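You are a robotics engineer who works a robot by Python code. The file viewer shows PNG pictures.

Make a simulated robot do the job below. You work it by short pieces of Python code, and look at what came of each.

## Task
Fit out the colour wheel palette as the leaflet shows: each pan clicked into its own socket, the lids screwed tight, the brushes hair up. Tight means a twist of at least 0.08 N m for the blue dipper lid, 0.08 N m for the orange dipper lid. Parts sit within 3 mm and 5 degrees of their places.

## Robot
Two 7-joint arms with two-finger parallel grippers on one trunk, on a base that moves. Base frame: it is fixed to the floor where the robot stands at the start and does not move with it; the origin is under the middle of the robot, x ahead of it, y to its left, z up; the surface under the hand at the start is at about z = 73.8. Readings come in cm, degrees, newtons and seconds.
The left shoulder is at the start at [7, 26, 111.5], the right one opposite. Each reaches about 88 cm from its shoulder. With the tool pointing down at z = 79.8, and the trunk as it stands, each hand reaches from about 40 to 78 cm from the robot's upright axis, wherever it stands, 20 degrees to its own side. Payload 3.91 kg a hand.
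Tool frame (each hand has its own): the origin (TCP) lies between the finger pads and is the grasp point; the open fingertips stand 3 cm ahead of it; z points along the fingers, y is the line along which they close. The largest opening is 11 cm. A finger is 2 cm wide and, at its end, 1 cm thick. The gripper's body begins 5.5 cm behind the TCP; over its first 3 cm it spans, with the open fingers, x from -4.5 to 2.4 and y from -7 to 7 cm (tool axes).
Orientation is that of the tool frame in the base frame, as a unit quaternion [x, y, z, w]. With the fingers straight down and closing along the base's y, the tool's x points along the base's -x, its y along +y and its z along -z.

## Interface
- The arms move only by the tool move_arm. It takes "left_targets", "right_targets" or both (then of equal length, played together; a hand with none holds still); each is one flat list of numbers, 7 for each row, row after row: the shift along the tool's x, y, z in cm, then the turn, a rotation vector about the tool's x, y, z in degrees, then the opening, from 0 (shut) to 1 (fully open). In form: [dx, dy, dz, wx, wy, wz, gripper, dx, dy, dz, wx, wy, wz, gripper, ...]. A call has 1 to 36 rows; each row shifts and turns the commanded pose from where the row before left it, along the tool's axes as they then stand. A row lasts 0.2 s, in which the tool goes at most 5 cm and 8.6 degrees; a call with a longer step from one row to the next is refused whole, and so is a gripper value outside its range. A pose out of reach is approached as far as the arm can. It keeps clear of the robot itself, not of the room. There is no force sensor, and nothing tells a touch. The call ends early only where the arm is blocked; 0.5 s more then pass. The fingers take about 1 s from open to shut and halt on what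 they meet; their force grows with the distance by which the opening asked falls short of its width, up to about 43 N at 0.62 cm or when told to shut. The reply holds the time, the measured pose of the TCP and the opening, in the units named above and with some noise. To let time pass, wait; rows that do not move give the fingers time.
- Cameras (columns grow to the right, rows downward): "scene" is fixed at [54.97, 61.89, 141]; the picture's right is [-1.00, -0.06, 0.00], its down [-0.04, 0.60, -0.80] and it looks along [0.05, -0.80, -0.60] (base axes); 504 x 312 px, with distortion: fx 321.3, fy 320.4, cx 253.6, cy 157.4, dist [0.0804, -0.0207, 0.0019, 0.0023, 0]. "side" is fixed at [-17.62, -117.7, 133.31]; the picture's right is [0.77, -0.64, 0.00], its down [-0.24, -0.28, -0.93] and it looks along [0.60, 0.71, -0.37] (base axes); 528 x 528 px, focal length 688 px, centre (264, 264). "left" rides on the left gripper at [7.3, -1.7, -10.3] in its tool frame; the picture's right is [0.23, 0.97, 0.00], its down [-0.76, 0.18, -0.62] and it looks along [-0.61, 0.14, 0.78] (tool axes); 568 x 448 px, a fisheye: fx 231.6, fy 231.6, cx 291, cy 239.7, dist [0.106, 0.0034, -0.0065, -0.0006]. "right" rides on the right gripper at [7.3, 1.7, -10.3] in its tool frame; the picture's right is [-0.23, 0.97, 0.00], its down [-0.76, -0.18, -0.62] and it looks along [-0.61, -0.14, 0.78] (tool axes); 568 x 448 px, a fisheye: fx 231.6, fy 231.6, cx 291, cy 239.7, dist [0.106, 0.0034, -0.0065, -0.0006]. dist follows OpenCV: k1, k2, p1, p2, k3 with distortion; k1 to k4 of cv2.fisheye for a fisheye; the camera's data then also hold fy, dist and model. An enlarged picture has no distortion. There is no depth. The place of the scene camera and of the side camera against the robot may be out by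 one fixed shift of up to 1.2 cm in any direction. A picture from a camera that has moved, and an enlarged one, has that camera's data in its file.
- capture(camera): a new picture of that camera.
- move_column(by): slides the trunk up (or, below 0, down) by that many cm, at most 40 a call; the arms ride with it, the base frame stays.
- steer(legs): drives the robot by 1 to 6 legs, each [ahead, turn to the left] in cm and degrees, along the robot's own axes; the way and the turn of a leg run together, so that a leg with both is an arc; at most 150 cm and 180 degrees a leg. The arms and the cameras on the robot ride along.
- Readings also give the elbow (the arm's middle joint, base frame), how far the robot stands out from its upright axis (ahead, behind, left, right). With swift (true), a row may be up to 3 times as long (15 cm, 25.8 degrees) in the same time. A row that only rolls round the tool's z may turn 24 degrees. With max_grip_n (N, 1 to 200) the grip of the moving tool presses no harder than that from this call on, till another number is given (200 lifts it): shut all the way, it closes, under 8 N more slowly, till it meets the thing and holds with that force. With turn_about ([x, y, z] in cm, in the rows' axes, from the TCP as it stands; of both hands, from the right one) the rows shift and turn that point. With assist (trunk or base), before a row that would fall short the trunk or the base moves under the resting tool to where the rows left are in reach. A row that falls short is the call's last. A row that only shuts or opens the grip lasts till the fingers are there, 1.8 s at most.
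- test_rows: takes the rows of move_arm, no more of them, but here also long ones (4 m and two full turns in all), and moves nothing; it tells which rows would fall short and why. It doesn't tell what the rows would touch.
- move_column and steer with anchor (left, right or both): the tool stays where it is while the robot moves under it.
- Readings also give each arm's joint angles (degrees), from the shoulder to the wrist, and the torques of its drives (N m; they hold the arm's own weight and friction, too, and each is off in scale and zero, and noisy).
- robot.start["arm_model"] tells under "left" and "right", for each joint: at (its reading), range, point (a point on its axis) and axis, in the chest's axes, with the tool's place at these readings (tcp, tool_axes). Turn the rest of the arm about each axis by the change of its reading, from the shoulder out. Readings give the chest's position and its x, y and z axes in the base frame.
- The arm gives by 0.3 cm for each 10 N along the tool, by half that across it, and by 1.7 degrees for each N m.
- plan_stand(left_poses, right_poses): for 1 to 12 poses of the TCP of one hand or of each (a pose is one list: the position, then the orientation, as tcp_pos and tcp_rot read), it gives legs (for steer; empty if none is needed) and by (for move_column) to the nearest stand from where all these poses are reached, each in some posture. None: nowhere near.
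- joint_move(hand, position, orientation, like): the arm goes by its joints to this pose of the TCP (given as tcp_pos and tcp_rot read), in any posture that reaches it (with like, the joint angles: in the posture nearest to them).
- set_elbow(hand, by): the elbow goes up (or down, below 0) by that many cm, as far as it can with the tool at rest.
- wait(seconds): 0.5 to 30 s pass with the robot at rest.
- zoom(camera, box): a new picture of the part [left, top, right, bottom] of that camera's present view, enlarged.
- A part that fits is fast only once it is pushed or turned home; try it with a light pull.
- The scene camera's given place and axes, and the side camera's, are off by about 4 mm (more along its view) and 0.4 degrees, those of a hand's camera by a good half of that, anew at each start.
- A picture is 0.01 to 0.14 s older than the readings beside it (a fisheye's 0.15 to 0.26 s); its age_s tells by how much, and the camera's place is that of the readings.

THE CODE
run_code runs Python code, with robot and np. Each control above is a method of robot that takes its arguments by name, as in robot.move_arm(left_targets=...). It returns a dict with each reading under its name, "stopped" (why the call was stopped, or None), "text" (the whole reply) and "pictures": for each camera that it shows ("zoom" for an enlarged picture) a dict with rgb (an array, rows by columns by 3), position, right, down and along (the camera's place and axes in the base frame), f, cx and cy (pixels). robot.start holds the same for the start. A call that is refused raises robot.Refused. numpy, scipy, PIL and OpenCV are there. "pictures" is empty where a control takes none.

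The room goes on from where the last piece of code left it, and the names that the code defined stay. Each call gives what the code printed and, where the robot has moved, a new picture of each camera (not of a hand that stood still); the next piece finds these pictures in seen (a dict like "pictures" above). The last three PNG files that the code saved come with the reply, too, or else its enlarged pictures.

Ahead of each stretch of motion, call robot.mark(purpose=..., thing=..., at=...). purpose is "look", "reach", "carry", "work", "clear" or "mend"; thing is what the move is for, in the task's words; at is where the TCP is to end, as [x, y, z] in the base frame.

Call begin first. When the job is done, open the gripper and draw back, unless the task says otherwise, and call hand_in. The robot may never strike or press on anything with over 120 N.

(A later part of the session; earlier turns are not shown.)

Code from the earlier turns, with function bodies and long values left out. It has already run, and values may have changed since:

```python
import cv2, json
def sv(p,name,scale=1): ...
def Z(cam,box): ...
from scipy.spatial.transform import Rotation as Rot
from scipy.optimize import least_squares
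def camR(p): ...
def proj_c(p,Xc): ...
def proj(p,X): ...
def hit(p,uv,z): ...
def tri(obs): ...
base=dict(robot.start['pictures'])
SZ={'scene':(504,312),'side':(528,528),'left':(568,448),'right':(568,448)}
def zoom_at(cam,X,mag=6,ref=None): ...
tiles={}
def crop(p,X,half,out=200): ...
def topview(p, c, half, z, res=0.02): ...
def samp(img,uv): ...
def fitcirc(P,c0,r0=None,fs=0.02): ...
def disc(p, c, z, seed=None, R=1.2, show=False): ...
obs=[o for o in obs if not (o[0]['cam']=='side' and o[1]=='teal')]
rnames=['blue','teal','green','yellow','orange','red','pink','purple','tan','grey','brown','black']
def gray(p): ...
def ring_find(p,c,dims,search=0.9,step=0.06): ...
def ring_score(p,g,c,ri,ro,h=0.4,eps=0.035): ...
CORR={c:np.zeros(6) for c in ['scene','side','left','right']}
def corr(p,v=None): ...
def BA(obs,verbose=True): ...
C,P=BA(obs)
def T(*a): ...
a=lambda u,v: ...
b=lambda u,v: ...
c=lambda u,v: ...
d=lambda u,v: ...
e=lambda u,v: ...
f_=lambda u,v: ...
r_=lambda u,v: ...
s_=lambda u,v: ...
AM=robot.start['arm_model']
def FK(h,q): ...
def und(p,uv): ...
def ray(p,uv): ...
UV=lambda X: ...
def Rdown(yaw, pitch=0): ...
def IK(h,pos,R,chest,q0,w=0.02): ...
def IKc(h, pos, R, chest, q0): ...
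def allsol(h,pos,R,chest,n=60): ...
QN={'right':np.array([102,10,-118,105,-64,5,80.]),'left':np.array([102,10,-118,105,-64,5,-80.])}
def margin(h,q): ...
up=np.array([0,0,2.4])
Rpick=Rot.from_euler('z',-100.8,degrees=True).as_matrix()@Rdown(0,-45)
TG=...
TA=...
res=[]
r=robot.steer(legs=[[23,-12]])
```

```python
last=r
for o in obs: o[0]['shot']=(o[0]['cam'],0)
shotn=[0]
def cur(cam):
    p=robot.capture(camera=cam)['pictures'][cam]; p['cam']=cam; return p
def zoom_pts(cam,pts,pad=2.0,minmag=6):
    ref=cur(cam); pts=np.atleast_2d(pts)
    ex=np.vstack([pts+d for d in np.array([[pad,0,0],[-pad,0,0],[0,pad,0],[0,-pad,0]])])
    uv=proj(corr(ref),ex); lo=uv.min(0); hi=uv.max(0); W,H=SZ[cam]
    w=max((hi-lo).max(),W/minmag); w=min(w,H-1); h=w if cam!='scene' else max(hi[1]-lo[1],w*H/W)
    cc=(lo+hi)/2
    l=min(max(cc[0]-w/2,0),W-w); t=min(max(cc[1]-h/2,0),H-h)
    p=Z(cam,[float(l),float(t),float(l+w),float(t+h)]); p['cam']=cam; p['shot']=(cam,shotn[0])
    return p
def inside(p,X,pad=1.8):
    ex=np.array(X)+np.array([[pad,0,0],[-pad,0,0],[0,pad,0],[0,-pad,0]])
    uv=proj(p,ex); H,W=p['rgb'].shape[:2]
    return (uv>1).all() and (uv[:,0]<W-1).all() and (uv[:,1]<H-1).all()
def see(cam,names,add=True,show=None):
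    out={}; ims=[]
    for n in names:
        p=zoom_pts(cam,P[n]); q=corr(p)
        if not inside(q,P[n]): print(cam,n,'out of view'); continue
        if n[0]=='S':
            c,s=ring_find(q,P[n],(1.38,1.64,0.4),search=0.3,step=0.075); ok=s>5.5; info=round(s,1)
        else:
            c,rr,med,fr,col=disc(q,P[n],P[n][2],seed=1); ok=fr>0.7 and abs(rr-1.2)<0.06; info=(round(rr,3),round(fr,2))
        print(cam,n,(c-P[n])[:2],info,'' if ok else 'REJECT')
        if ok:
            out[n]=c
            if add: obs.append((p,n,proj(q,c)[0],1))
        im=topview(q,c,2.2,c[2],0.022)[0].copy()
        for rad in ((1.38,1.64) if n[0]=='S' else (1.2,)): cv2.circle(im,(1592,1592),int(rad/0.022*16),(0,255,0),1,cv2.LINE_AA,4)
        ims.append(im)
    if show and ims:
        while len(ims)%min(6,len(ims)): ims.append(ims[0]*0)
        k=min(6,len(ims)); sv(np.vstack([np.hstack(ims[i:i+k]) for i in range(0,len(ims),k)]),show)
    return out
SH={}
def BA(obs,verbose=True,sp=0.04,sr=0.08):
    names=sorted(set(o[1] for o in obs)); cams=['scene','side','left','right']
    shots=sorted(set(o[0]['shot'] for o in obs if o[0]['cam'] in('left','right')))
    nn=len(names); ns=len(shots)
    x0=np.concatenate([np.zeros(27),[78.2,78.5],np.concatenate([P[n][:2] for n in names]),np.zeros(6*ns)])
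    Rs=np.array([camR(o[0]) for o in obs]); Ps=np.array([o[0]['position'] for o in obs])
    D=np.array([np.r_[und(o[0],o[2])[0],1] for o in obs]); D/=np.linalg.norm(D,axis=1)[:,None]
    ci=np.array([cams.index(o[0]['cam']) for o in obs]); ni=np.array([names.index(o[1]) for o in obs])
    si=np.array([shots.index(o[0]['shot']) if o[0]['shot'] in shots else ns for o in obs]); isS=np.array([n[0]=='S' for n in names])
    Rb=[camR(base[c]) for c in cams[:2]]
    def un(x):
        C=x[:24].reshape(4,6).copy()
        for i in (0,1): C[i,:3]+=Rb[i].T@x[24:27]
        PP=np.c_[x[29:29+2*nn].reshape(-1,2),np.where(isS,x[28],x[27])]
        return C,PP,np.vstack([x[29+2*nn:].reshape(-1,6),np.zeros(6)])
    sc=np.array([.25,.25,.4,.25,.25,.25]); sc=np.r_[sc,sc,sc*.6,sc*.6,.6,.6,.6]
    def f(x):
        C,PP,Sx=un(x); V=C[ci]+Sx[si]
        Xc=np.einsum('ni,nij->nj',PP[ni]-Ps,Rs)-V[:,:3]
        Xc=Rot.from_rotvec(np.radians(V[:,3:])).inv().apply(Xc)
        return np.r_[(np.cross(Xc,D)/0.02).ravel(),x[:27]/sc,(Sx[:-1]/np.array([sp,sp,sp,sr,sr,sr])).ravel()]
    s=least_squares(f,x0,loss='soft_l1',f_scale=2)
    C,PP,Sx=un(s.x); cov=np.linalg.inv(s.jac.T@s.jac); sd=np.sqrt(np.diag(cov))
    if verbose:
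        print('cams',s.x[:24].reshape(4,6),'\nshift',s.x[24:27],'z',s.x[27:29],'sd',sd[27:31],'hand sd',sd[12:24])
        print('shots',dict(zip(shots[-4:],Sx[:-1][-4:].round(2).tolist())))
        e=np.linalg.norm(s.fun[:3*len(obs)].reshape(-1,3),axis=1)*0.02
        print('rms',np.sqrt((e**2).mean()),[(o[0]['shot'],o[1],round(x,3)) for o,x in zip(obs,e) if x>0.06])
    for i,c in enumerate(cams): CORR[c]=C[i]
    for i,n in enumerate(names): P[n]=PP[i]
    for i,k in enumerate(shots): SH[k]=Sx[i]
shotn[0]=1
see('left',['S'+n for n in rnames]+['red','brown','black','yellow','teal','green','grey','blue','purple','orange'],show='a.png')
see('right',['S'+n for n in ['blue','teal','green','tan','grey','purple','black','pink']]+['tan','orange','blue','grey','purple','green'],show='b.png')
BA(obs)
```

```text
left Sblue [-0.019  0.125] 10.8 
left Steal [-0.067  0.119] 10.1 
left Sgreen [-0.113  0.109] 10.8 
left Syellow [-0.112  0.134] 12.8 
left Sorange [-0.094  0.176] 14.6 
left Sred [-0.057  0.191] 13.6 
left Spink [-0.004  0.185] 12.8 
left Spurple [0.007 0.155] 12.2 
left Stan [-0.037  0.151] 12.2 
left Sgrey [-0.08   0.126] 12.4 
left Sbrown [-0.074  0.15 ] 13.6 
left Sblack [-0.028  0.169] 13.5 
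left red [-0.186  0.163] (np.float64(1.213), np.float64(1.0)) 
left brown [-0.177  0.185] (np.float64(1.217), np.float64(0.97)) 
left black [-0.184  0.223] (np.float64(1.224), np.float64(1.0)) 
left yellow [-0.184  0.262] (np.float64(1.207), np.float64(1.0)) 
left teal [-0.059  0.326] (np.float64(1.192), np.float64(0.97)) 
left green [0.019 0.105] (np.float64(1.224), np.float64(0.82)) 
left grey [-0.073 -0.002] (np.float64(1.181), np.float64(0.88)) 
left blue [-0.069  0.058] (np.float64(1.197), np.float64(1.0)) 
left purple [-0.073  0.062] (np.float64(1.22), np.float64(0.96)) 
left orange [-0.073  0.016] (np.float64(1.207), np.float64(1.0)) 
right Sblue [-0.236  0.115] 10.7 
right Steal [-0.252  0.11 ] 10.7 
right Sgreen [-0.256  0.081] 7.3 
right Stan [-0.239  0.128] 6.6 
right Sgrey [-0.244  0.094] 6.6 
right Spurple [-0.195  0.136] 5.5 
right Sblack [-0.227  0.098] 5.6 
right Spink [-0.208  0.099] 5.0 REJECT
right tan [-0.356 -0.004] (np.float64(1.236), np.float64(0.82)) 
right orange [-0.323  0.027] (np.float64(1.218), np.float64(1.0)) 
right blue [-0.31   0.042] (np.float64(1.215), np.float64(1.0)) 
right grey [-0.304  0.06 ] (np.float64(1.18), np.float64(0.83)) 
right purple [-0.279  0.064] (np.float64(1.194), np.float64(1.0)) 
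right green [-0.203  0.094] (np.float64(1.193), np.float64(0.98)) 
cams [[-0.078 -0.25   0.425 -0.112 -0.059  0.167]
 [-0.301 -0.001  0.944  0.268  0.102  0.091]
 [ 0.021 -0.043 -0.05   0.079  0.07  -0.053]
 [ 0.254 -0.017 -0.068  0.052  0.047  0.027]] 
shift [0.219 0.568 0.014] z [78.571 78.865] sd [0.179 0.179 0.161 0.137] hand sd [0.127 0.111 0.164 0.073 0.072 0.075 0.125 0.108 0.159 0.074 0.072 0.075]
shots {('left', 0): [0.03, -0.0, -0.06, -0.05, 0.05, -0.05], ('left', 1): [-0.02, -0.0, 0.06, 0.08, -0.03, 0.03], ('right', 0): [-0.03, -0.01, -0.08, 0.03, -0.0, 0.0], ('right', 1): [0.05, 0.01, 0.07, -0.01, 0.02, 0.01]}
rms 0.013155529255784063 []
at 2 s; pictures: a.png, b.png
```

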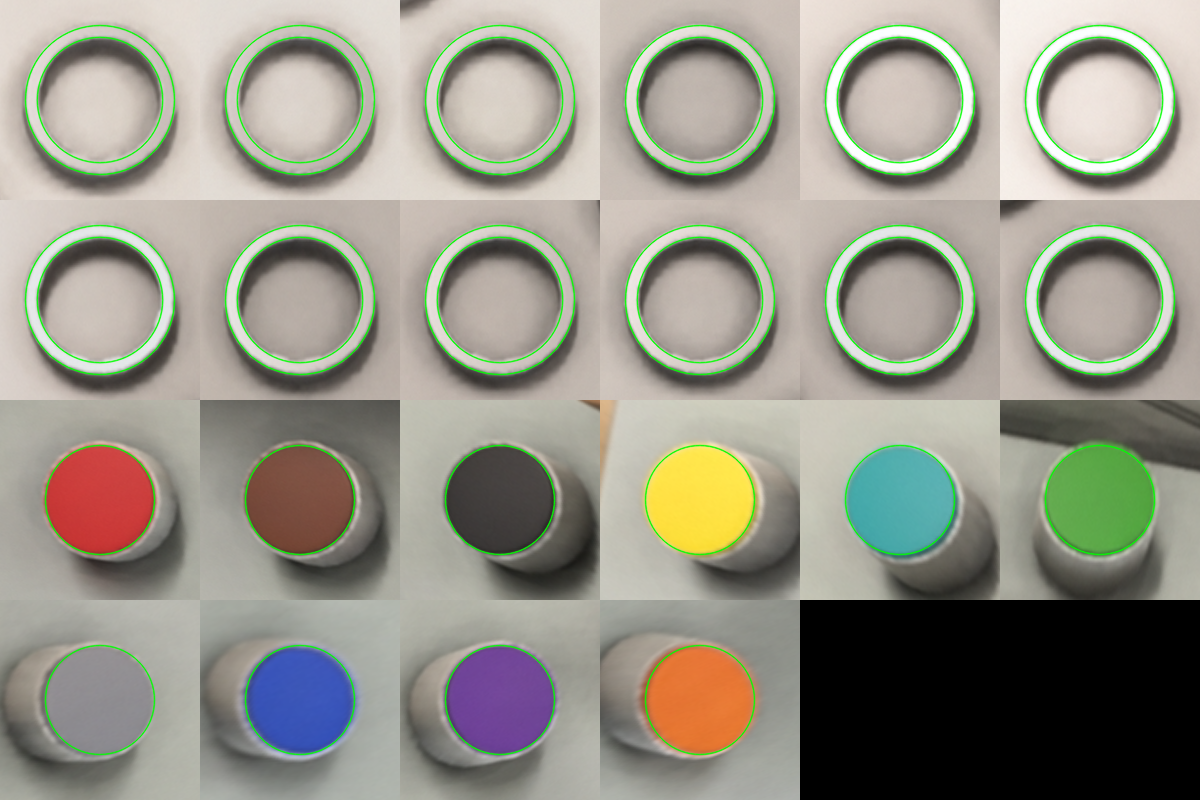

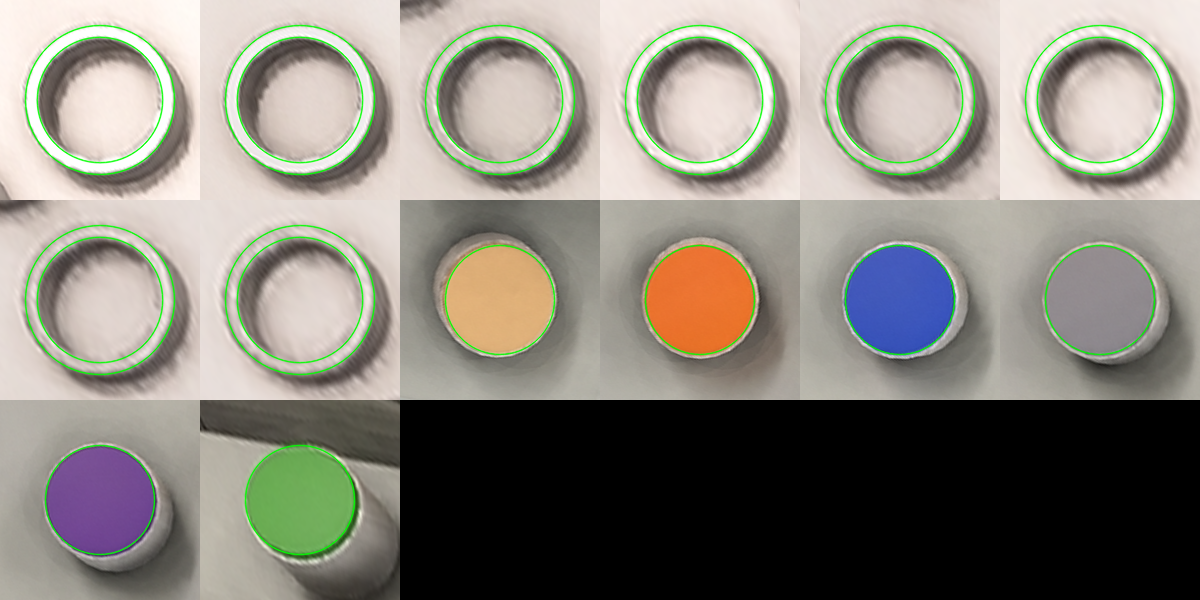

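```python
MOUNT={'left':(np.array([7.3,-1.7,-10.3])),'right':np.array([7.3,1.7,-10.3])}
def tcp(r,h): return np.array(r[h+'_tcp_pos'],float),Rot.from_quat(r[h+'_tcp_rot']).as_matrix()
TC={}
for h in ('left','right'):
    t,R_=tcp(robot.start,h); p=base[h]
    print(h,R_.T@(p['position']-t),(R_.T@camR(p)).round(4).tolist())
    t,R_=tcp(last,h); p=cur(h)
    print(h,R_.T@(p['position']-t),(R_.T@camR(p)).round(4).tolist())
def draw(p,pts,scale=2,col=(0,255,0),lines=False,img=None):
    im=cv2.resize(np.asarray(p['rgb']).astype(np.uint8),None,fx=scale,fy=scale,interpolation=cv2.INTER_CUBIC) if img is None else img
    uv=proj(p,pts)*scale-0.5
    if lines: cv2.polylines(im,[(uv*16).astype(np.int32)],True,col,1,cv2.LINE_AA,4)
    else:
        for u in uv: cv2.circle(im,tuple((u*16).astype(int).tolist()),32,col,1,cv2.LINE_AA,4)
    return im
ims=[]
for h in ('left','right'):
    t,R_=tcp(last,h)
    for s_ in (-1,1):
        pts=np.array([[1,5.5*s_,3],[-1,5.5*s_,3],[-1,5.5*s_,0],[1,5.5*s_,0]])@R_.T+t
        p=zoom_pts(h,pts[:2].mean(0),pad=2.0)
        ims.append(draw(corr(p),pts,1.3,lines=True))
sv(np.vstack([np.hstack(ims[:2]),np.hstack(ims[2:])]),'a.png')
ims=[]
t,R_=tcp(last,'right')
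for cam in ('side','scene'):
    p=zoom_pts(cam,t+[0,0,-1],pad=7); im=None
    for s_ in (-1,1):
        pts=np.array([[1,5.5*s_,3],[-1,5.5*s_,3],[-1,5.5*s_,0],[1,5.5*s_,0]])@R_.T+t
        im=draw(corr(p),pts,2,lines=True,img=im)
    sv(im,'b.png' if cam=='side' else 'c.png')
```

```text
left [  7.419  -1.71  -10.265] [[0.2257, -0.7638, -0.6047], [0.9742, 0.177, 0.14], [0.0001, -0.6207, 0.784]]
left [  7.414  -1.765 -10.345] [[0.2282, -0.7619, -0.6062], [0.9736, 0.1782, 0.1425], [-0.0006, -0.6227, 0.7825]]
right [  7.28   1.71 -10.22] [[-0.2269, -0.7608, -0.6081], [0.9739, -0.1774, -0.1414], [-0.0003, -0.6243, 0.7812]]
right [  7.452   1.871 -10.19 ] [[-0.2271, -0.7601, -0.6089], [0.9739, -0.1767, -0.1427], [0.0009, -0.6254, 0.7803]]
at 2 s; pictures: a.png, b.png, c.png
```

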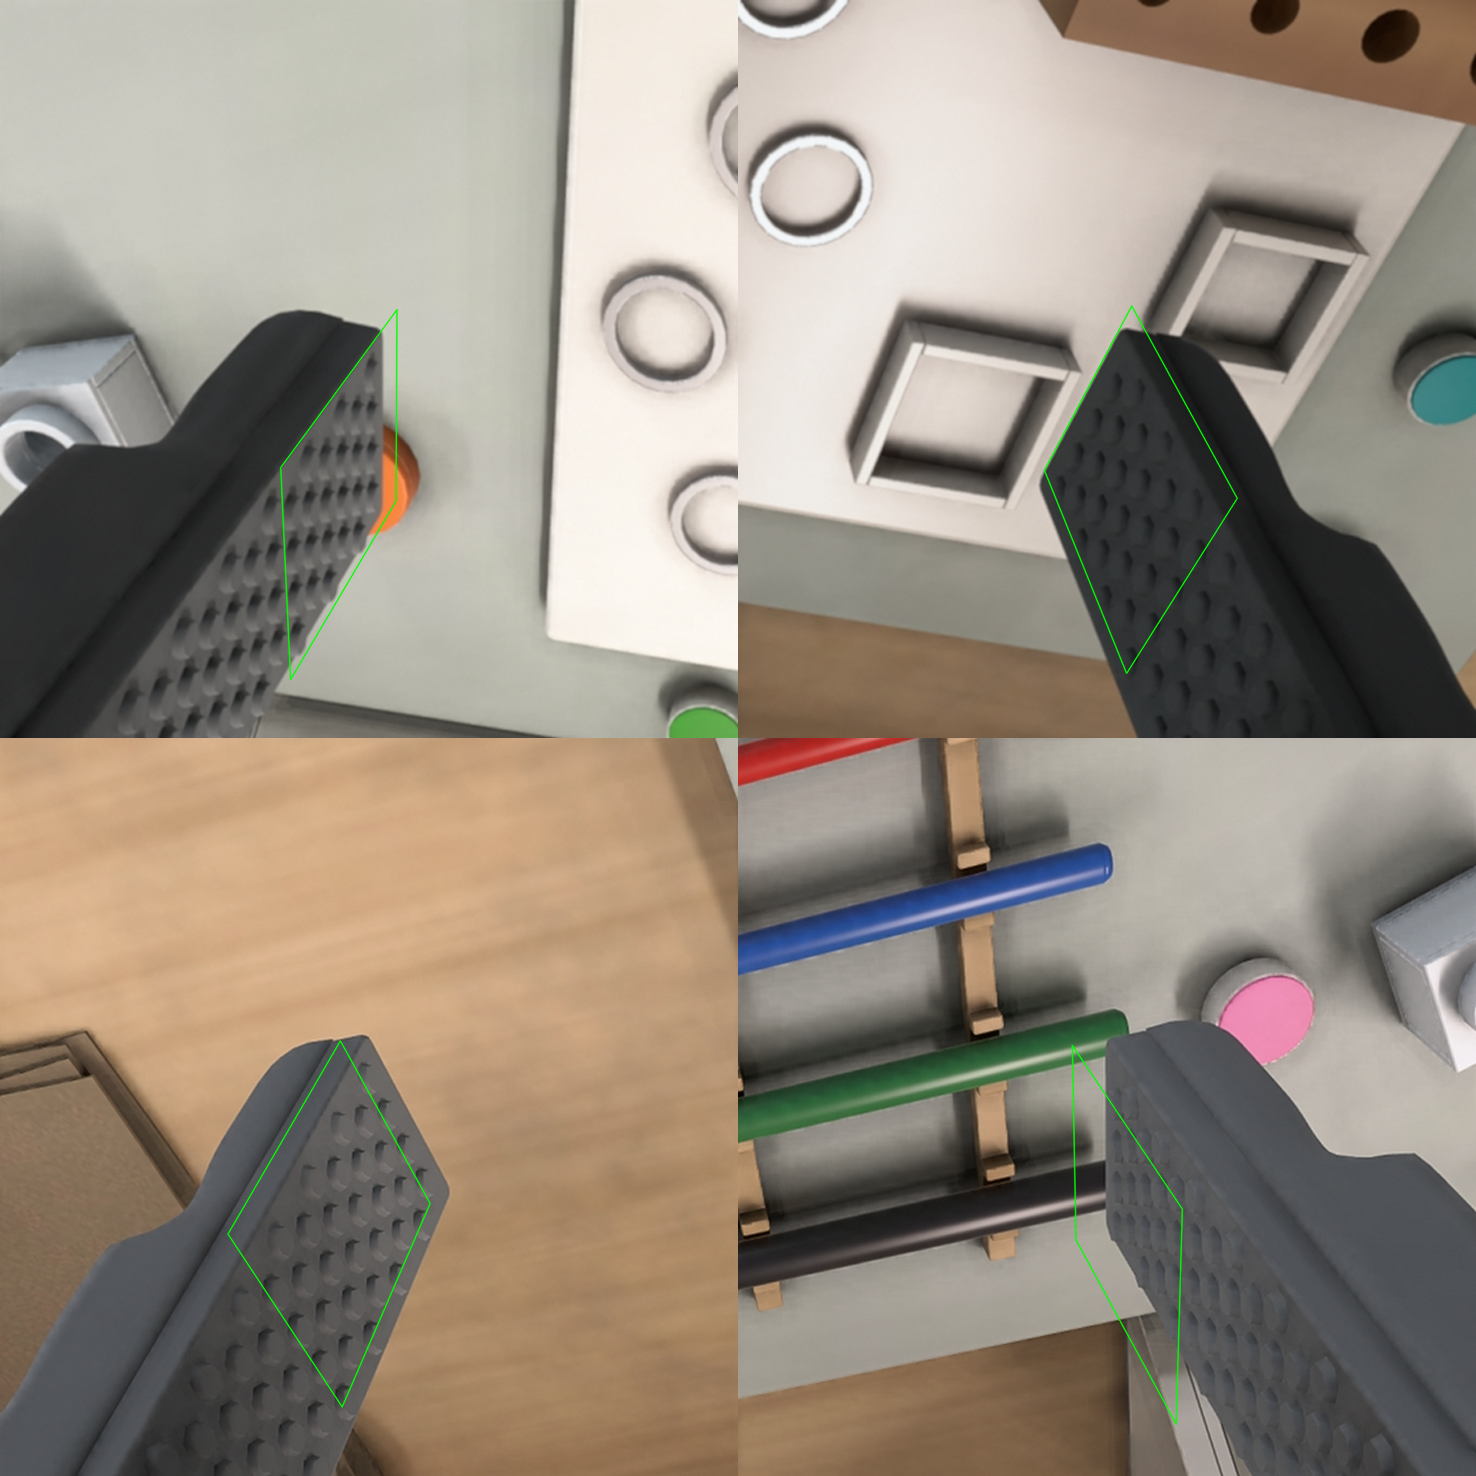

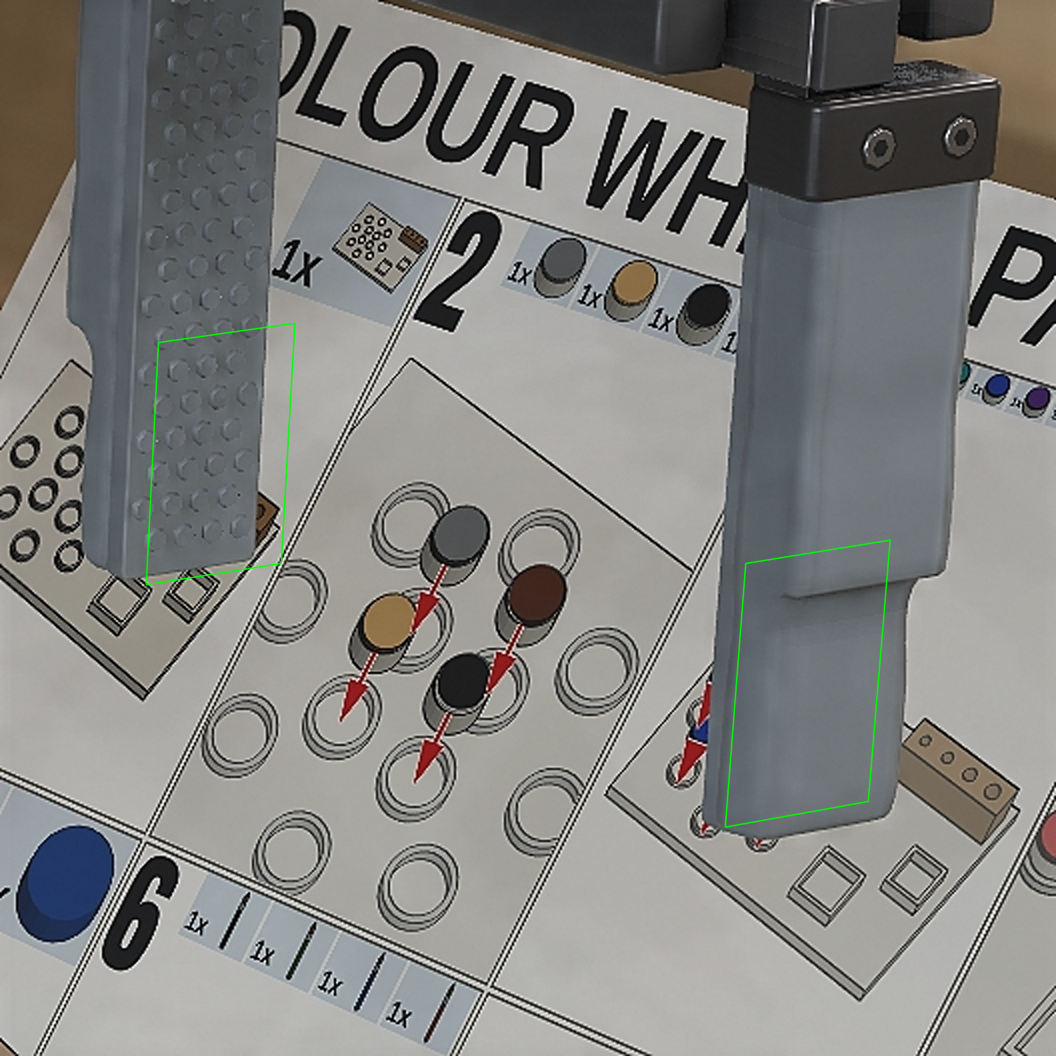

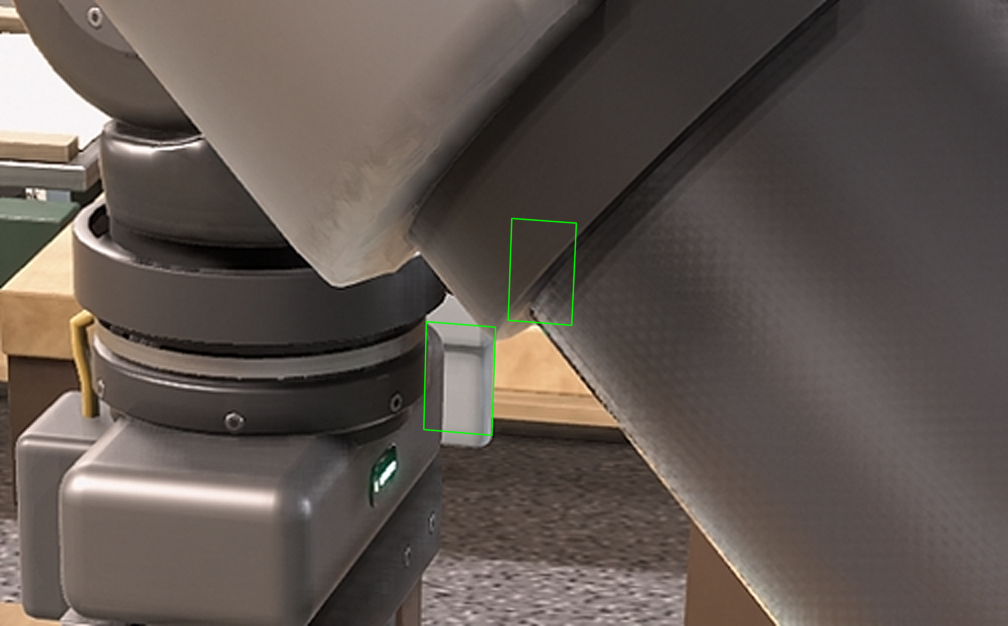

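```python
from scipy.spatial.transform import Slerp
cmd={h:list(tcp(last,h))+[1.0] for h in('left','right')}
for h in cmd: cmd[h][1]=Rdown(-12.15)
def plan(start,wps,acc=35.,vdef=22.):
    # wps: dicts p, R, g (opening 0..1), v (cm/s on the way to it), b (blend radius at it)
    pts=[dict(p=np.array(start[0],float),R=start[1],g=start[2],b=0,v=vdef)]
    for w in wps:
        q=dict(p=pts[-1]['p'],R=pts[-1]['R'],g=pts[-1]['g'],v=vdef,b=0); q.update(w); q['p']=np.array(q['p'],float); pts.append(q)
    n=len(pts); K=0.62
    L=[max(np.linalg.norm(pts[i+1]['p']-pts[i]['p']),K*np.degrees(Rot.from_matrix(pts[i]['R'].T@pts[i+1]['R']).magnitude()),1e-3) for i in range(n-1)]
    sl=Slerp(np.arange(n),Rot.from_matrix(np.array([q['R'] for q in pts])))
    def at(u):
        i=min(int(u),n-2); f=u-i
        return pts[i]['p']*(1-f)+pts[i+1]['p']*f, sl(min(u,n-1)), pts[i]['g']*(1-f)+pts[i+1]['g']*f
    bl=[0]+[min(pts[i]['b'],L[i-1]*(0.5 if pts[i-1]['b']>0 else 0.95),L[i]*(0.5 if pts[i+1]['b']>0 else 0.95)) for i in range(1,n-1)]+[0]
    D=[]
    for i in range(n-1):
        u0=i+bl[i]/L[i]; u1=i+1-bl[i+1]/L[i]
        for u in np.linspace(u0,u1,max(3,int(L[i]*(u1-u0)/0.15)),endpoint=(i==n-2)): D.append(at(u)+(pts[i+1]['v'],))
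        if bl[i+1]>0:
            a=at(u1); m=at(i+1); c=at(i+1+bl[i+1]/L[i+1])
            for t in np.linspace(0,1,max(6,int(bl[i+1]/0.1)),endpoint=False):
                w=((1-t)**2,2*t*(1-t),t*t)
                rv=w[0]*(m[1].inv()*a[1]).as_rotvec()+w[2]*(m[1].inv()*c[1]).as_rotvec()
                D.append((w[0]*a[0]+w[1]*m[0]+w[2]*c[0],m[1]*Rot.from_rotvec(rv),w[0]*a[2]+w[1]*m[2]+w[2]*c[2],(1-t)*pts[i+1]['v']+t*pts[i+2]['v']))
    Pp=np.array([d[0] for d in D]); Rr=Rot.concatenate([d[1] for d in D]); G=np.array([d[2] for d in D]); V=np.array([d[3] for d in D],float)
    ds=np.maximum(np.maximum(np.linalg.norm(np.diff(Pp,axis=0),axis=1),K*np.degrees((Rr[:-1].inv()*Rr[1:]).magnitude())),1e-6)
    V[0]=V[-1]=0
    for i in range(1,len(V)): V[i]=min(V[i],np.sqrt(V[i-1]**2+2*acc*ds[i-1]))
    for i in range(len(V)-2,-1,-1): V[i]=min(V[i],np.sqrt(V[i+1]**2+2*acc*ds[i]))
    t=np.r_[0,np.cumsum(2*ds/np.maximum(V[:-1]+V[1:],1e-6))]
    N=max(1,int(np.ceil(t[-1]/0.2))); ts=np.linspace(0,t[-1],N+1)[1:]; ts[-1]=t[-1]
    Rs=Slerp(t,Rr)(ts).as_matrix()
    return [[np.array([np.interp(x,t,Pp[:,k]) for k in range(3)]),Rs[j],float(np.interp(x,t,G))] for j,x in enumerate(ts)]
def torows(start,poses):
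    rows=[];p0,R0=start[0],start[1]
    for p1,R1,g in poses:
        rows+=list(R0.T@(p1-p0))+list(np.degrees(Rot.from_matrix(R0.T@R1).as_rotvec()))+[float(np.clip(g,0,1))]; p0,R0=p1,R1
    return [float(x) for x in rows]
def report(r,hs):
    for h in hs:
        t,R_=tcp(r,h)
        print(h,'t',r['time_s'],'tcp',t,'err',t-cmd[h][0],'rot',np.degrees(Rot.from_matrix(R_@cmd[h][1].T).as_rotvec()).round(2),'w',r[h+'_grip_width'],'\n   q',r[h+'_joint angles'],'tau',r[h+'_joint torques'],'chest z',r['chest position'][2])
    if r['stopped']: print('STOPPED',r['stopped'])
def run(left=None,right=None,quiet=False,**kw):
    global last
    Q={h:list(x) for h,x in (('left',left),('right',right)) if x is not None}
    n=max(len(x) for x in Q.values())
    for h in Q: Q[h]+= [Q[h][-1]]*(n-len(Q[h]))
    for i in range(0,n,36):
        args={h+'_targets':torows(cmd[h],Q[h][i:i+36]) for h in Q}
        r=robot.move_arm(**args,**kw); last=r; shotn[0]+=1
        for h in Q: cmd[h]=list(Q[h][i:i+36][-1])
        if r['stopped']: print(r['text']); raise RuntimeError('stopped: '+str(r['stopped']))
    if not quiet: report(r,Q)
    return r
def go(h,wps,**kw): return run(**{h:plan(cmd[h],wps)},**kw)
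def test(h,poses):
    r=robot.test_rows(**{h+'_targets':torows(cmd[h],poses)}); return r['text']
W=lambda p=None,**k:dict(k,**({} if p is None else {'p':p}))
Zv=lambda z:np.array([0,0,float(z)])
seq=[]
for n,y in (('black',70),('brown',35),('teal',70),('red',50),('yellow',70)):
    seq+=[[P[n]+Zv(8),Rdown(y),.4],[P[n]+up,Rdown(y),.4],[P[n]+Zv(9),Rdown(y),.4],[P['S'+n]+Zv(9),Rdown(70),.4],[P['S'+n]+Zv(3),Rdown(70),.4],[P['S'+n]+Zv(9),Rdown(70),.4]]
print(test('left',seq))
```

```text
every row is in reach
at 2 s; pictures: scene, side
```

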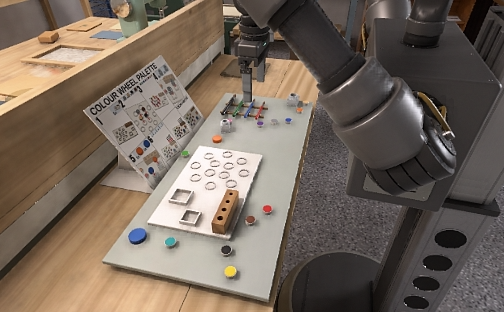

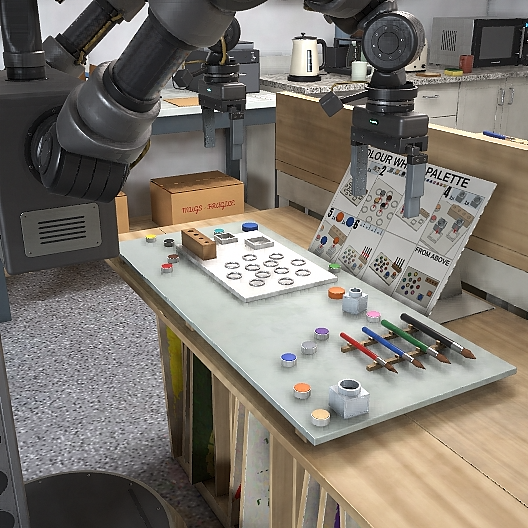

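```python
seq=[]
for n,y in (('grey',70),('tan',10),('green',15),('blue',70)):
    seq+=[[P[n]+Zv(8),Rdown(y),.4],[P[n]+up,Rdown(y),.4],[P[n]+Zv(9),Rdown(y),.4],[P['S'+n]+Zv(9),Rdown(70),.4],[P['S'+n]+Zv(3),Rdown(70),.4],[P['S'+n]+Zv(9),Rdown(70),.4]]
print(test('right',seq[:6]))
print(test('right',seq))
chest=(np.array([22.5,-2.3,111.44]),-12.15)
q,e_,el=IKc('right',P['grey']+Zv(14),Rdown(70),chest,QN['right']); print(q,e_,el)
q0=np.array(last['right_joint angles'])
for s_ in np.linspace(0,1,11):
    t,R_,pts,_=FK('right',q0+(q-q0)*s_); Rc=Rot.from_euler('z',chest[1],degrees=True).as_matrix(); print((Rc@t+chest[0]).round(0),(Rc@R_[:,2]).round(2),(Rc@pts[3]+chest[0]).round(0))
```

```text
right hand would fall short: row 4, 5, 6 (row 4: joint 1, 2 at its end (1 is at the shoulder); short by 21.1 cm and 0.0 degrees; the last pose is in reach with the trunk moved by 5.0 cm; with assist the robot looks for a place from which the rows are in reach)
right hand would fall short: row 4, 5, 6, 7, 10, 11, 12, 13, 14, 15, 16, 17, 18, 19, 22, 23, 24 (row 4: joint 1, 2 at its end (1 is at the shoulder); short by 21.1 cm and 0.0 degrees; another posture of the arm reaches the last pose; with assist the robot looks for a place from which the rows are in reach)
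[ 127.355   50.34  -125.139  133.75   -70.664   13.166   86.277] 0.0007257971888547897 [ 28.807 -53.505  14.452]
[ 55. -56. 108.] [-0. -0. -1.] [ 30. -56. 138.]
[ 49. -62. 107.] [ 0.08  0.05 -1.  ] [ 22. -59. 135.]
[ 45. -63. 103.] [ 0.15  0.14 -0.98] [ 16. -61. 130.]
[ 43. -62.  98.] [ 0.2   0.26 -0.94] [ 14. -63. 124.]
[ 44. -59.  93.] [ 0.22  0.38 -0.9 ] [ 14. -65. 118.]
[ 47. -54.  90.] [ 0.2   0.48 -0.86] [ 17. -66. 113.]
[ 50. -49.  88.] [ 0.14  0.52 -0.84] [ 22. -67. 110.]
[ 52. -44.  88.] [ 0.07  0.5  -0.86] [ 28. -67. 111.]
[ 53. -41.  89.] [ 0.01  0.41 -0.91] [ 33. -66. 114.]
[ 54. -41.  90.] [-0.02  0.23 -0.97] [ 38. -64. 119.]
[ 54. -43.  93.] [-0.  0. -1.] [ 39. -61. 126.]
at 2 s; pictures: scene, side
```

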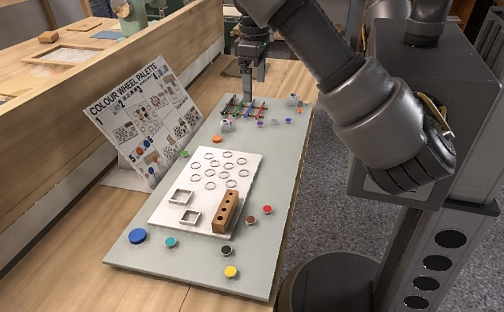

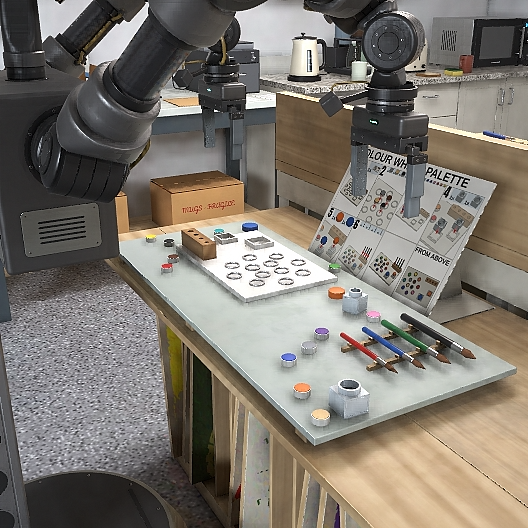

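```python
tp=P['grey']+Zv(17); Rg=Rdown(70)
q,e_,el=IKc('right',tp,Rg,chest,QN['right']); print(q)
robot.mark(purpose='reach',thing='grey pan',at=(P['grey']+up).tolist())
r=robot.joint_move(hand='right',position=tp.tolist(),orientation=Rot.from_matrix(Rg).as_quat().tolist(),like=q.tolist())
last=r; shotn[0]+=1; cmd['right']=[tp,Rg,1.0]; report(r,['right','left'])
print(test('right',seq))
```

```text
[ 132.574   49.933 -125.278  133.421  -71.493   18.346   86.008]
right t 7.3 tcp [ 54.19 -43.19  95.63] err [0.005 0.065 0.059] rot [ 0.35  0.1  -0.2 ] w 10.98 
   q [131.2, 51.0, -122.9, 134.0, -73.0, 18.4, 86.5] tau [14.08, -6.0, 8.15, -2.41, -0.21, 0.22, 0.01] chest z 111.58
left t 7.3 tcp [ 59.89 -12.9  107.9 ] err [ 0.05 -0.06 -0.02] rot [ 0.    0.   -0.02] w 11.0 
   q [134.8, -1.0, -98.6, 105.7, -66.5, 40.2, -158.1] tau [22.62, 7.94, 7.23, -3.85, 0.07, -0.06, -0.04] chest z 111.58
right hand would fall short: row 4, 5, 6, 7, 8, 9, 10, 11, 12, 13, 16, 17, 18, 19, 20, 21, 22 (row 4: the arm would meet the other arm; short by 10.4 cm and 0.0 degrees; another posture of the arm reaches the last pose; with assist the robot looks for a place from which the rows are in reach)
at 7 s; pictures: scene, right, side
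```

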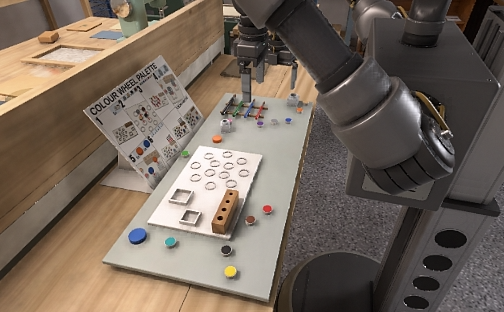

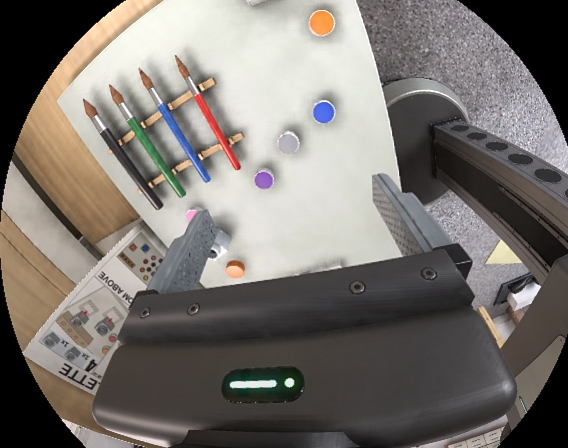

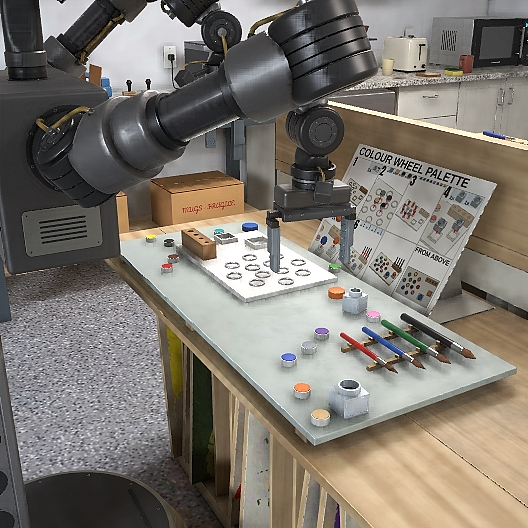

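```python
see('right',['orange','blue','grey','purple'],show='a.png')
BA(obs)
for k in ['grey','tan','Sgrey']: print(k,P[k])
# close pictures of the open fingertips, for the camera-to-finger fit
fin={}
for h in ('left','right'):
    t,R_=tcp(last,h)
    for s_ in (-1,1):
        fin[h,s_]=zoom_pts(h,t+R_@np.array([0,5.5*s_,2.2]),pad=1.8)
sv(np.hstack([fin['right',-1]['rgb'],fin['right',1]['rgb']]),'b.png',1.5)
sv(np.hstack([fin['left',-1]['rgb'],fin['left',1]['rgb']]),'c.png',1.5)
```

```text
right orange [-0.046  0.007] (np.float64(1.201), np.float64(1.0)) 
right blue [-0.071 -0.054] (np.float64(1.198), np.float64(1.0)) 
right grey [-0.131 -0.048] (np.float64(1.165), np.float64(0.83)) 
right purple [-0.122 -0.066] (np.float64(1.179), np.float64(1.0)) 
cams [[-0.093 -0.23   0.305 -0.107 -0.055  0.171]
 [-0.28   0.031  0.728  0.27   0.104  0.093]
 [ 0.021 -0.072 -0.053  0.084  0.067 -0.048]
 [ 0.189 -0.005 -0.107  0.055  0.03   0.019]] 
shift [ 0.21   0.568 -0.038] z [78.486 78.781] sd [0.159 0.159 0.09  0.091] hand sd [0.091 0.099 0.128 0.072 0.072 0.074 0.061 0.093 0.121 0.074 0.069 0.073]
shots {('left', 1): [-0.03, 0.0, 0.07, 0.07, -0.04, 0.03], ('right', 0): [-0.02, -0.03, -0.05, 0.05, -0.0, 0.01], ('right', 1): [0.05, 0.0, 0.12, -0.02, 0.02, 0.0], ('right', 2): [-0.0, 0.03, -0.03, -0.01, -0.0, -0.0]}
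rms 0.01350646335905055 []
grey [ 54.168 -43.318  78.486]
tan [ 41.345 -59.15   78.486]
Sgrey [ 67.935 -14.999  78.781]
at 7 s; pictures: a.png, b.png, c.png
```

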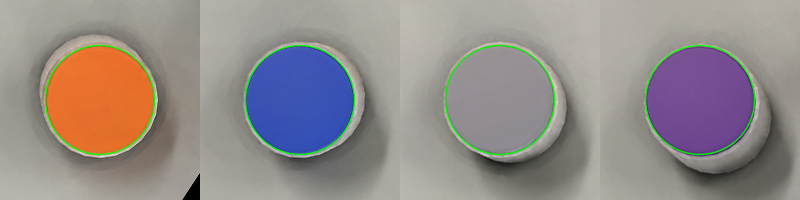

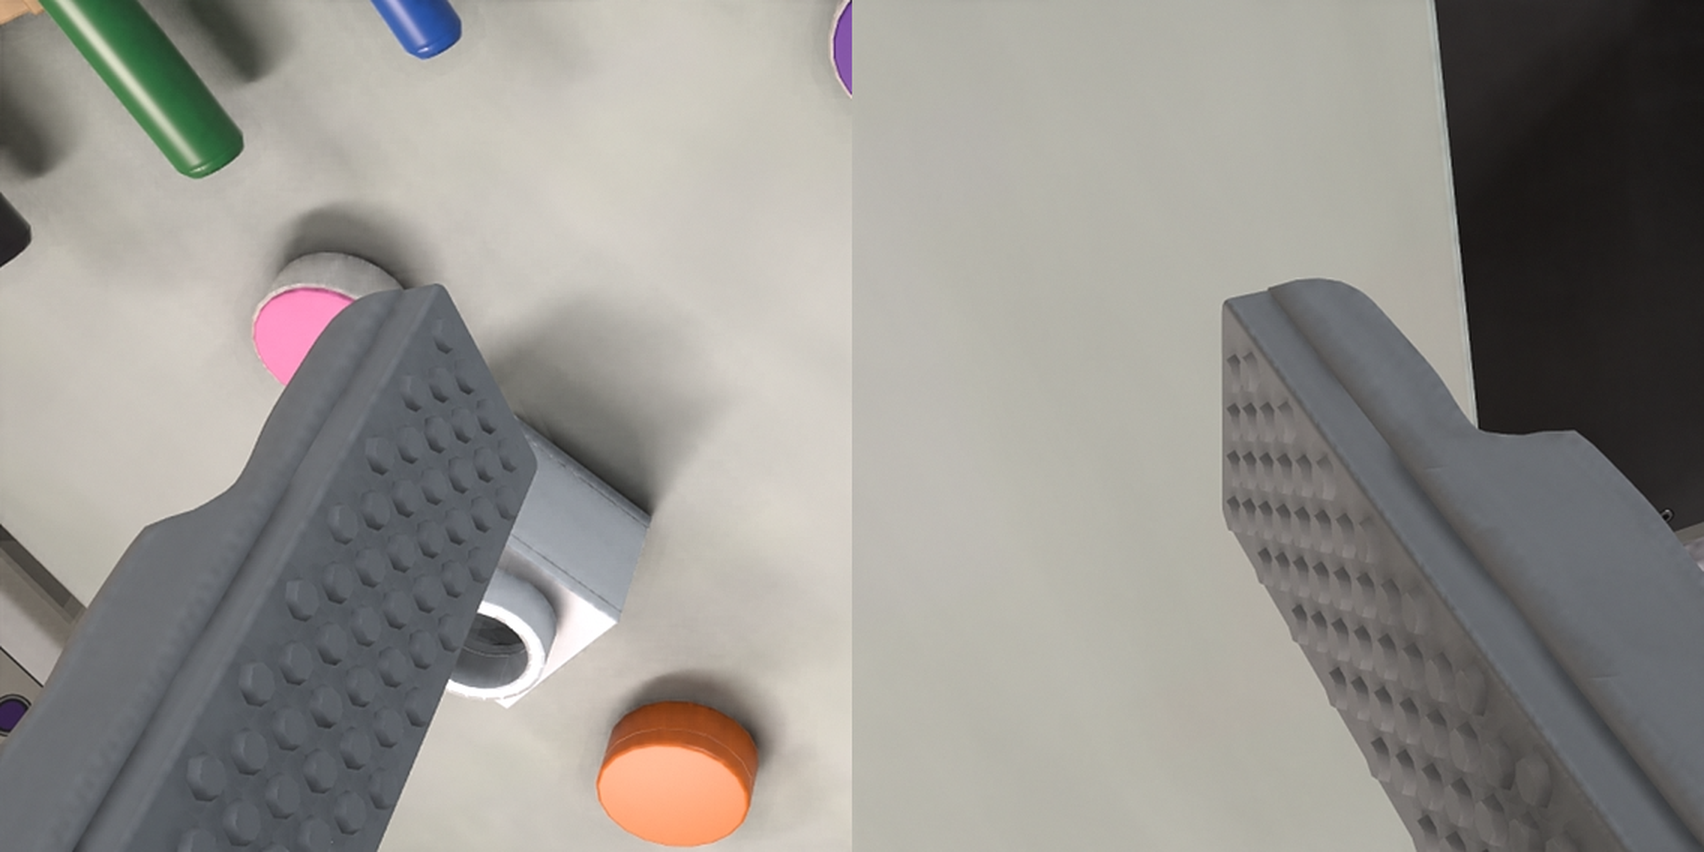

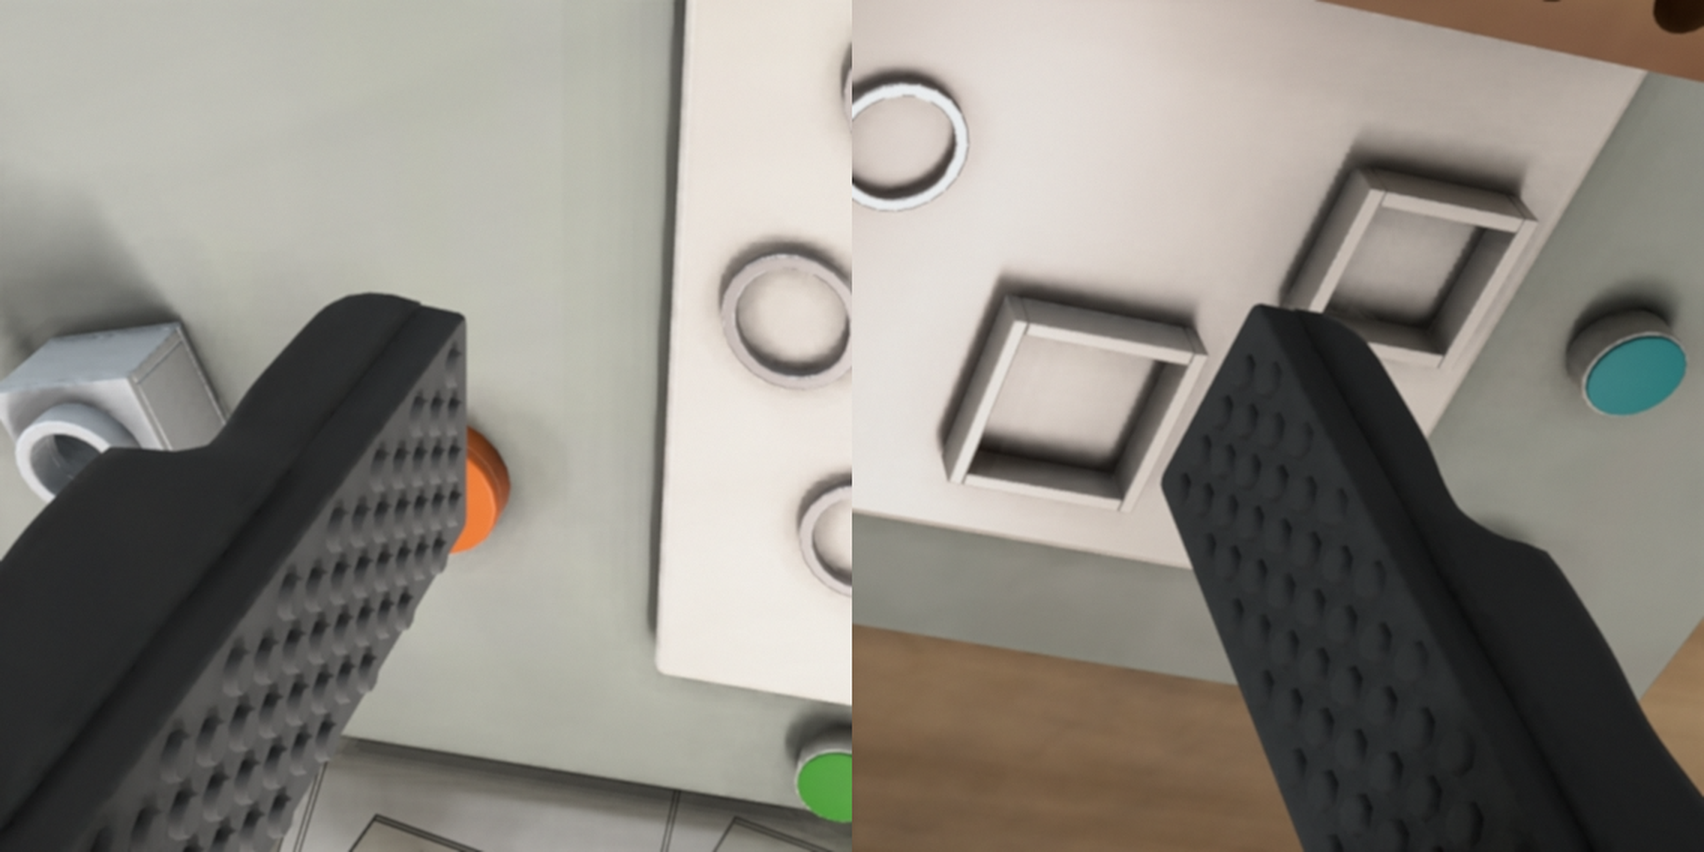

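```python
RM={'right':np.array([[-0.2270,-0.7610,-0.6078],[0.9739,-0.1774,-0.1417],[0,-0.6241,0.7813]])}
RM['left']=RM['right']*np.array([[-1,1,1],[1,-1,-1],[1,1,1]])
for h in RM:
    U,S_,Vt=np.linalg.svd(RM[h]); RM[h]=U@Vt
cor={'right':{(-1,1):(441,283),(-1,-1):(539,466),(1,1):(1223-852,299),(1,-1):(1224-852,526)},
     'left':{(-1,1):(465,313),(-1,-1):(465,535),(1,1):(1253-852,303),(1,-1):(1162-852,480)}}
for h in cor:
    Rm=RM[h]@Rot.from_rotvec(np.radians(CORR[h][3:])).as_matrix()
    for yy in (5.5,5.55):
        def f(v):
            o=[]
            for (sy,sx),uv in cor[h].items():
                Xc=(np.array([sx*v[3],sy*yy,3])-v[:3])@Rm
                o+=list(proj_c(fin[h,sy],Xc)[0]-np.array(uv)/1.5)
            return o
        s=least_squares(f,np.r_[MOUNT[h],1]); print(h,yy,s.x,np.round(s.fun,1),'corr in cam',RM[h].T@(s.x[:3]-MOUNT[h]),'BA',MOUNT[h]+RM[h]@CORR[h][:3])
```

```text
right 5.5 [  7.396   1.837 -10.207   0.99 ] [-0.4  0.9  1.4  3.8 -0.5 -0.6 -0.4 -3.9] corr in cam [ 0.111 -0.156 -0.005] BA [  7.326   1.9   -10.381]
right 5.55 [  7.463   1.853 -10.327   0.999] [-0.4  0.9  1.4  3.8 -0.5 -0.6 -0.4 -3.9] corr in cam [ 0.112 -0.135 -0.142] BA [  7.326   1.9   -10.381]
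left 5.5 [  7.619  -1.66  -10.173   0.971] [-0.2  2.1  0.3 -3.   1.9 -1.5 -2.1  2.3] corr in cam [ 0.112 -0.315 -0.089] BA [  7.391  -1.7   -10.297]
left 5.55 [  7.688  -1.675 -10.292   0.98 ] [-0.2  2.1  0.3 -3.   1.9 -1.5 -2.1  2.3] corr in cam [ 0.113 -0.296 -0.226] BA [  7.391  -1.7   -10.297]
at 7 s; pictures: none, as the robot has not moved
```

```python
import inspect
PRI=np.zeros(27); PRI[12:15]=[0.11,-0.28,-0.15]; PRI[18:21]=[0.11,-0.14,-0.07]
SC=np.r_[[.25,.25,.4,.25,.25,.25]*2,[.07,.07,.08,.15,.15,.15]*2,.6,.6,.6]
def BA(obs,verbose=True,sp=0.06,sr=0.08):
    names=sorted(set(o[1] for o in obs)); cams=['scene','side','left','right']
    shots=sorted(set(o[0]['shot'] for o in obs if o[0]['cam'] in('left','right')))
    nn=len(names); ns=len(shots)
    x0=np.concatenate([np.zeros(27),[78.2,78.5],np.concatenate([P[n][:2] for n in names]),np.zeros(6*ns)])
    Rs=np.array([camR(o[0]) for o in obs]); Ps=np.array([o[0]['position'] for o in obs])
    D=np.array([np.r_[und(o[0],o[2])[0],1] for o in obs]); D/=np.linalg.norm(D,axis=1)[:,None]
    ci=np.array([cams.index(o[0]['cam']) for o in obs]); ni=np.array([names.index(o[1]) for o in obs])
    si=np.array([shots.index(o[0]['shot']) if o[0]['shot'] in shots else ns for o in obs]); isS=np.array([n[0]=='S' for n in names])
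    Rb=[camR(base[c]) for c in cams[:2]]
    def un(x):
        C=x[:24].reshape(4,6).copy()
        for i in (0,1): C[i,:3]+=Rb[i].T@x[24:27]
        PP=np.c_[x[29:29+2*nn].reshape(-1,2),np.where(isS,x[28],x[27])]
        return C,PP,np.vstack([x[29+2*nn:].reshape(-1,6),np.zeros(6)])
    def f(x):
        C,PP,Sx=un(x); V=C[ci]+Sx[si]
        Xc=np.einsum('ni,nij->nj',PP[ni]-Ps,Rs)-V[:,:3]
        Xc=Rot.from_rotvec(np.radians(V[:,3:])).inv().apply(Xc)
        return np.r_[(np.cross(Xc,D)/0.02).ravel(),(x[:27]-PRI)/SC,(Sx[:-1]/np.array([sp,sp,sp,sr,sr,sr])).ravel()]
    s=least_squares(f,x0,loss='soft_l1',f_scale=2)
    C,PP,Sx=un(s.x); cov=np.linalg.inv(s.jac.T@s.jac); sd=np.sqrt(np.diag(cov))
    if verbose:
        print('cams',s.x[:24].reshape(4,6),'\nshift',s.x[24:27],'z',s.x[27:29],'sd',sd[27:31])
        print('shots',dict(zip(shots,Sx[:-1].round(2).tolist())))
        e=np.linalg.norm(s.fun[:3*len(obs)].reshape(-1,3),axis=1)*0.02
        print('rms',np.sqrt((e**2).mean()),[(o[0]['shot'],o[1],round(x,3)) for o,x in zip(obs,e) if x>0.06])
    for i,c in enumerate(cams): CORR[c]=C[i]
    for i,n in enumerate(names): P[n]=PP[i]
    for i,k in enumerate(shots): SH[k]=Sx[i]
BA(obs)
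def circ(c,r,n=72):
    a=np.linspace(0,2*np.pi,n,endpoint=False); return np.array(c)+np.c_[r*np.cos(a),r*np.sin(a),0*a]
def drawcrop(p,X,half,curves,out=500):
    im=crop(p,X,half,out).copy(); uv0=proj(p,X)[0]; d=(np.array(X)-p['position'])@camR(p); s=out/(2*half*p['f']/d[2])
    for cv_ in curves:
        uv=(proj(p,cv_)-uv0)*s+out/2-0.5
        cv2.polylines(im,[(uv*16).astype(np.int32)],True,(0,255,0),1,cv2.LINE_AA,4)
    return im
ims=[]
for cam,k in (('side','blue'),('side','orange'),('scene','red')):
    ims.append(drawcrop(corr(tiles[cam,k]),P[k]-Zv(.5),1.8,[circ(P[k],1.2),circ(P[k]-Zv(1.3),1.3),circ(P[k]-Zv(.1),1.3)]))
sv(np.hstack(ims),'a.png'); print(P['grey'])
```

```text
cams [[-0.037 -0.148  0.086 -0.111 -0.105  0.132]
 [-0.156  0.058  0.518  0.266  0.049  0.07 ]
 [ 0.1   -0.247 -0.096  0.073  0.108 -0.093]
 [ 0.154 -0.122 -0.071  0.054  0.087 -0.009]] 
shift [ 0.101  0.575 -0.135] z [78.314 78.609] sd [0.098 0.098 0.084 0.075]
shots {('left', 0): [0.04, -0.01, -0.06, -0.05, 0.07, -0.05], ('left', 1): [-0.05, 0.03, 0.12, 0.08, -0.03, 0.02], ('right', 0): [-0.04, -0.05, -0.08, 0.04, -0.02, -0.01], ('right', 1): [0.03, 0.02, 0.14, -0.01, 0.01, -0.01], ('right', 2): [0.04, 0.04, -0.03, -0.01, 0.04, 0.02]}
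rms 0.01319145731620076 []
[ 54.104 -43.315  78.314]
at 7 s; pictures: a.png
```

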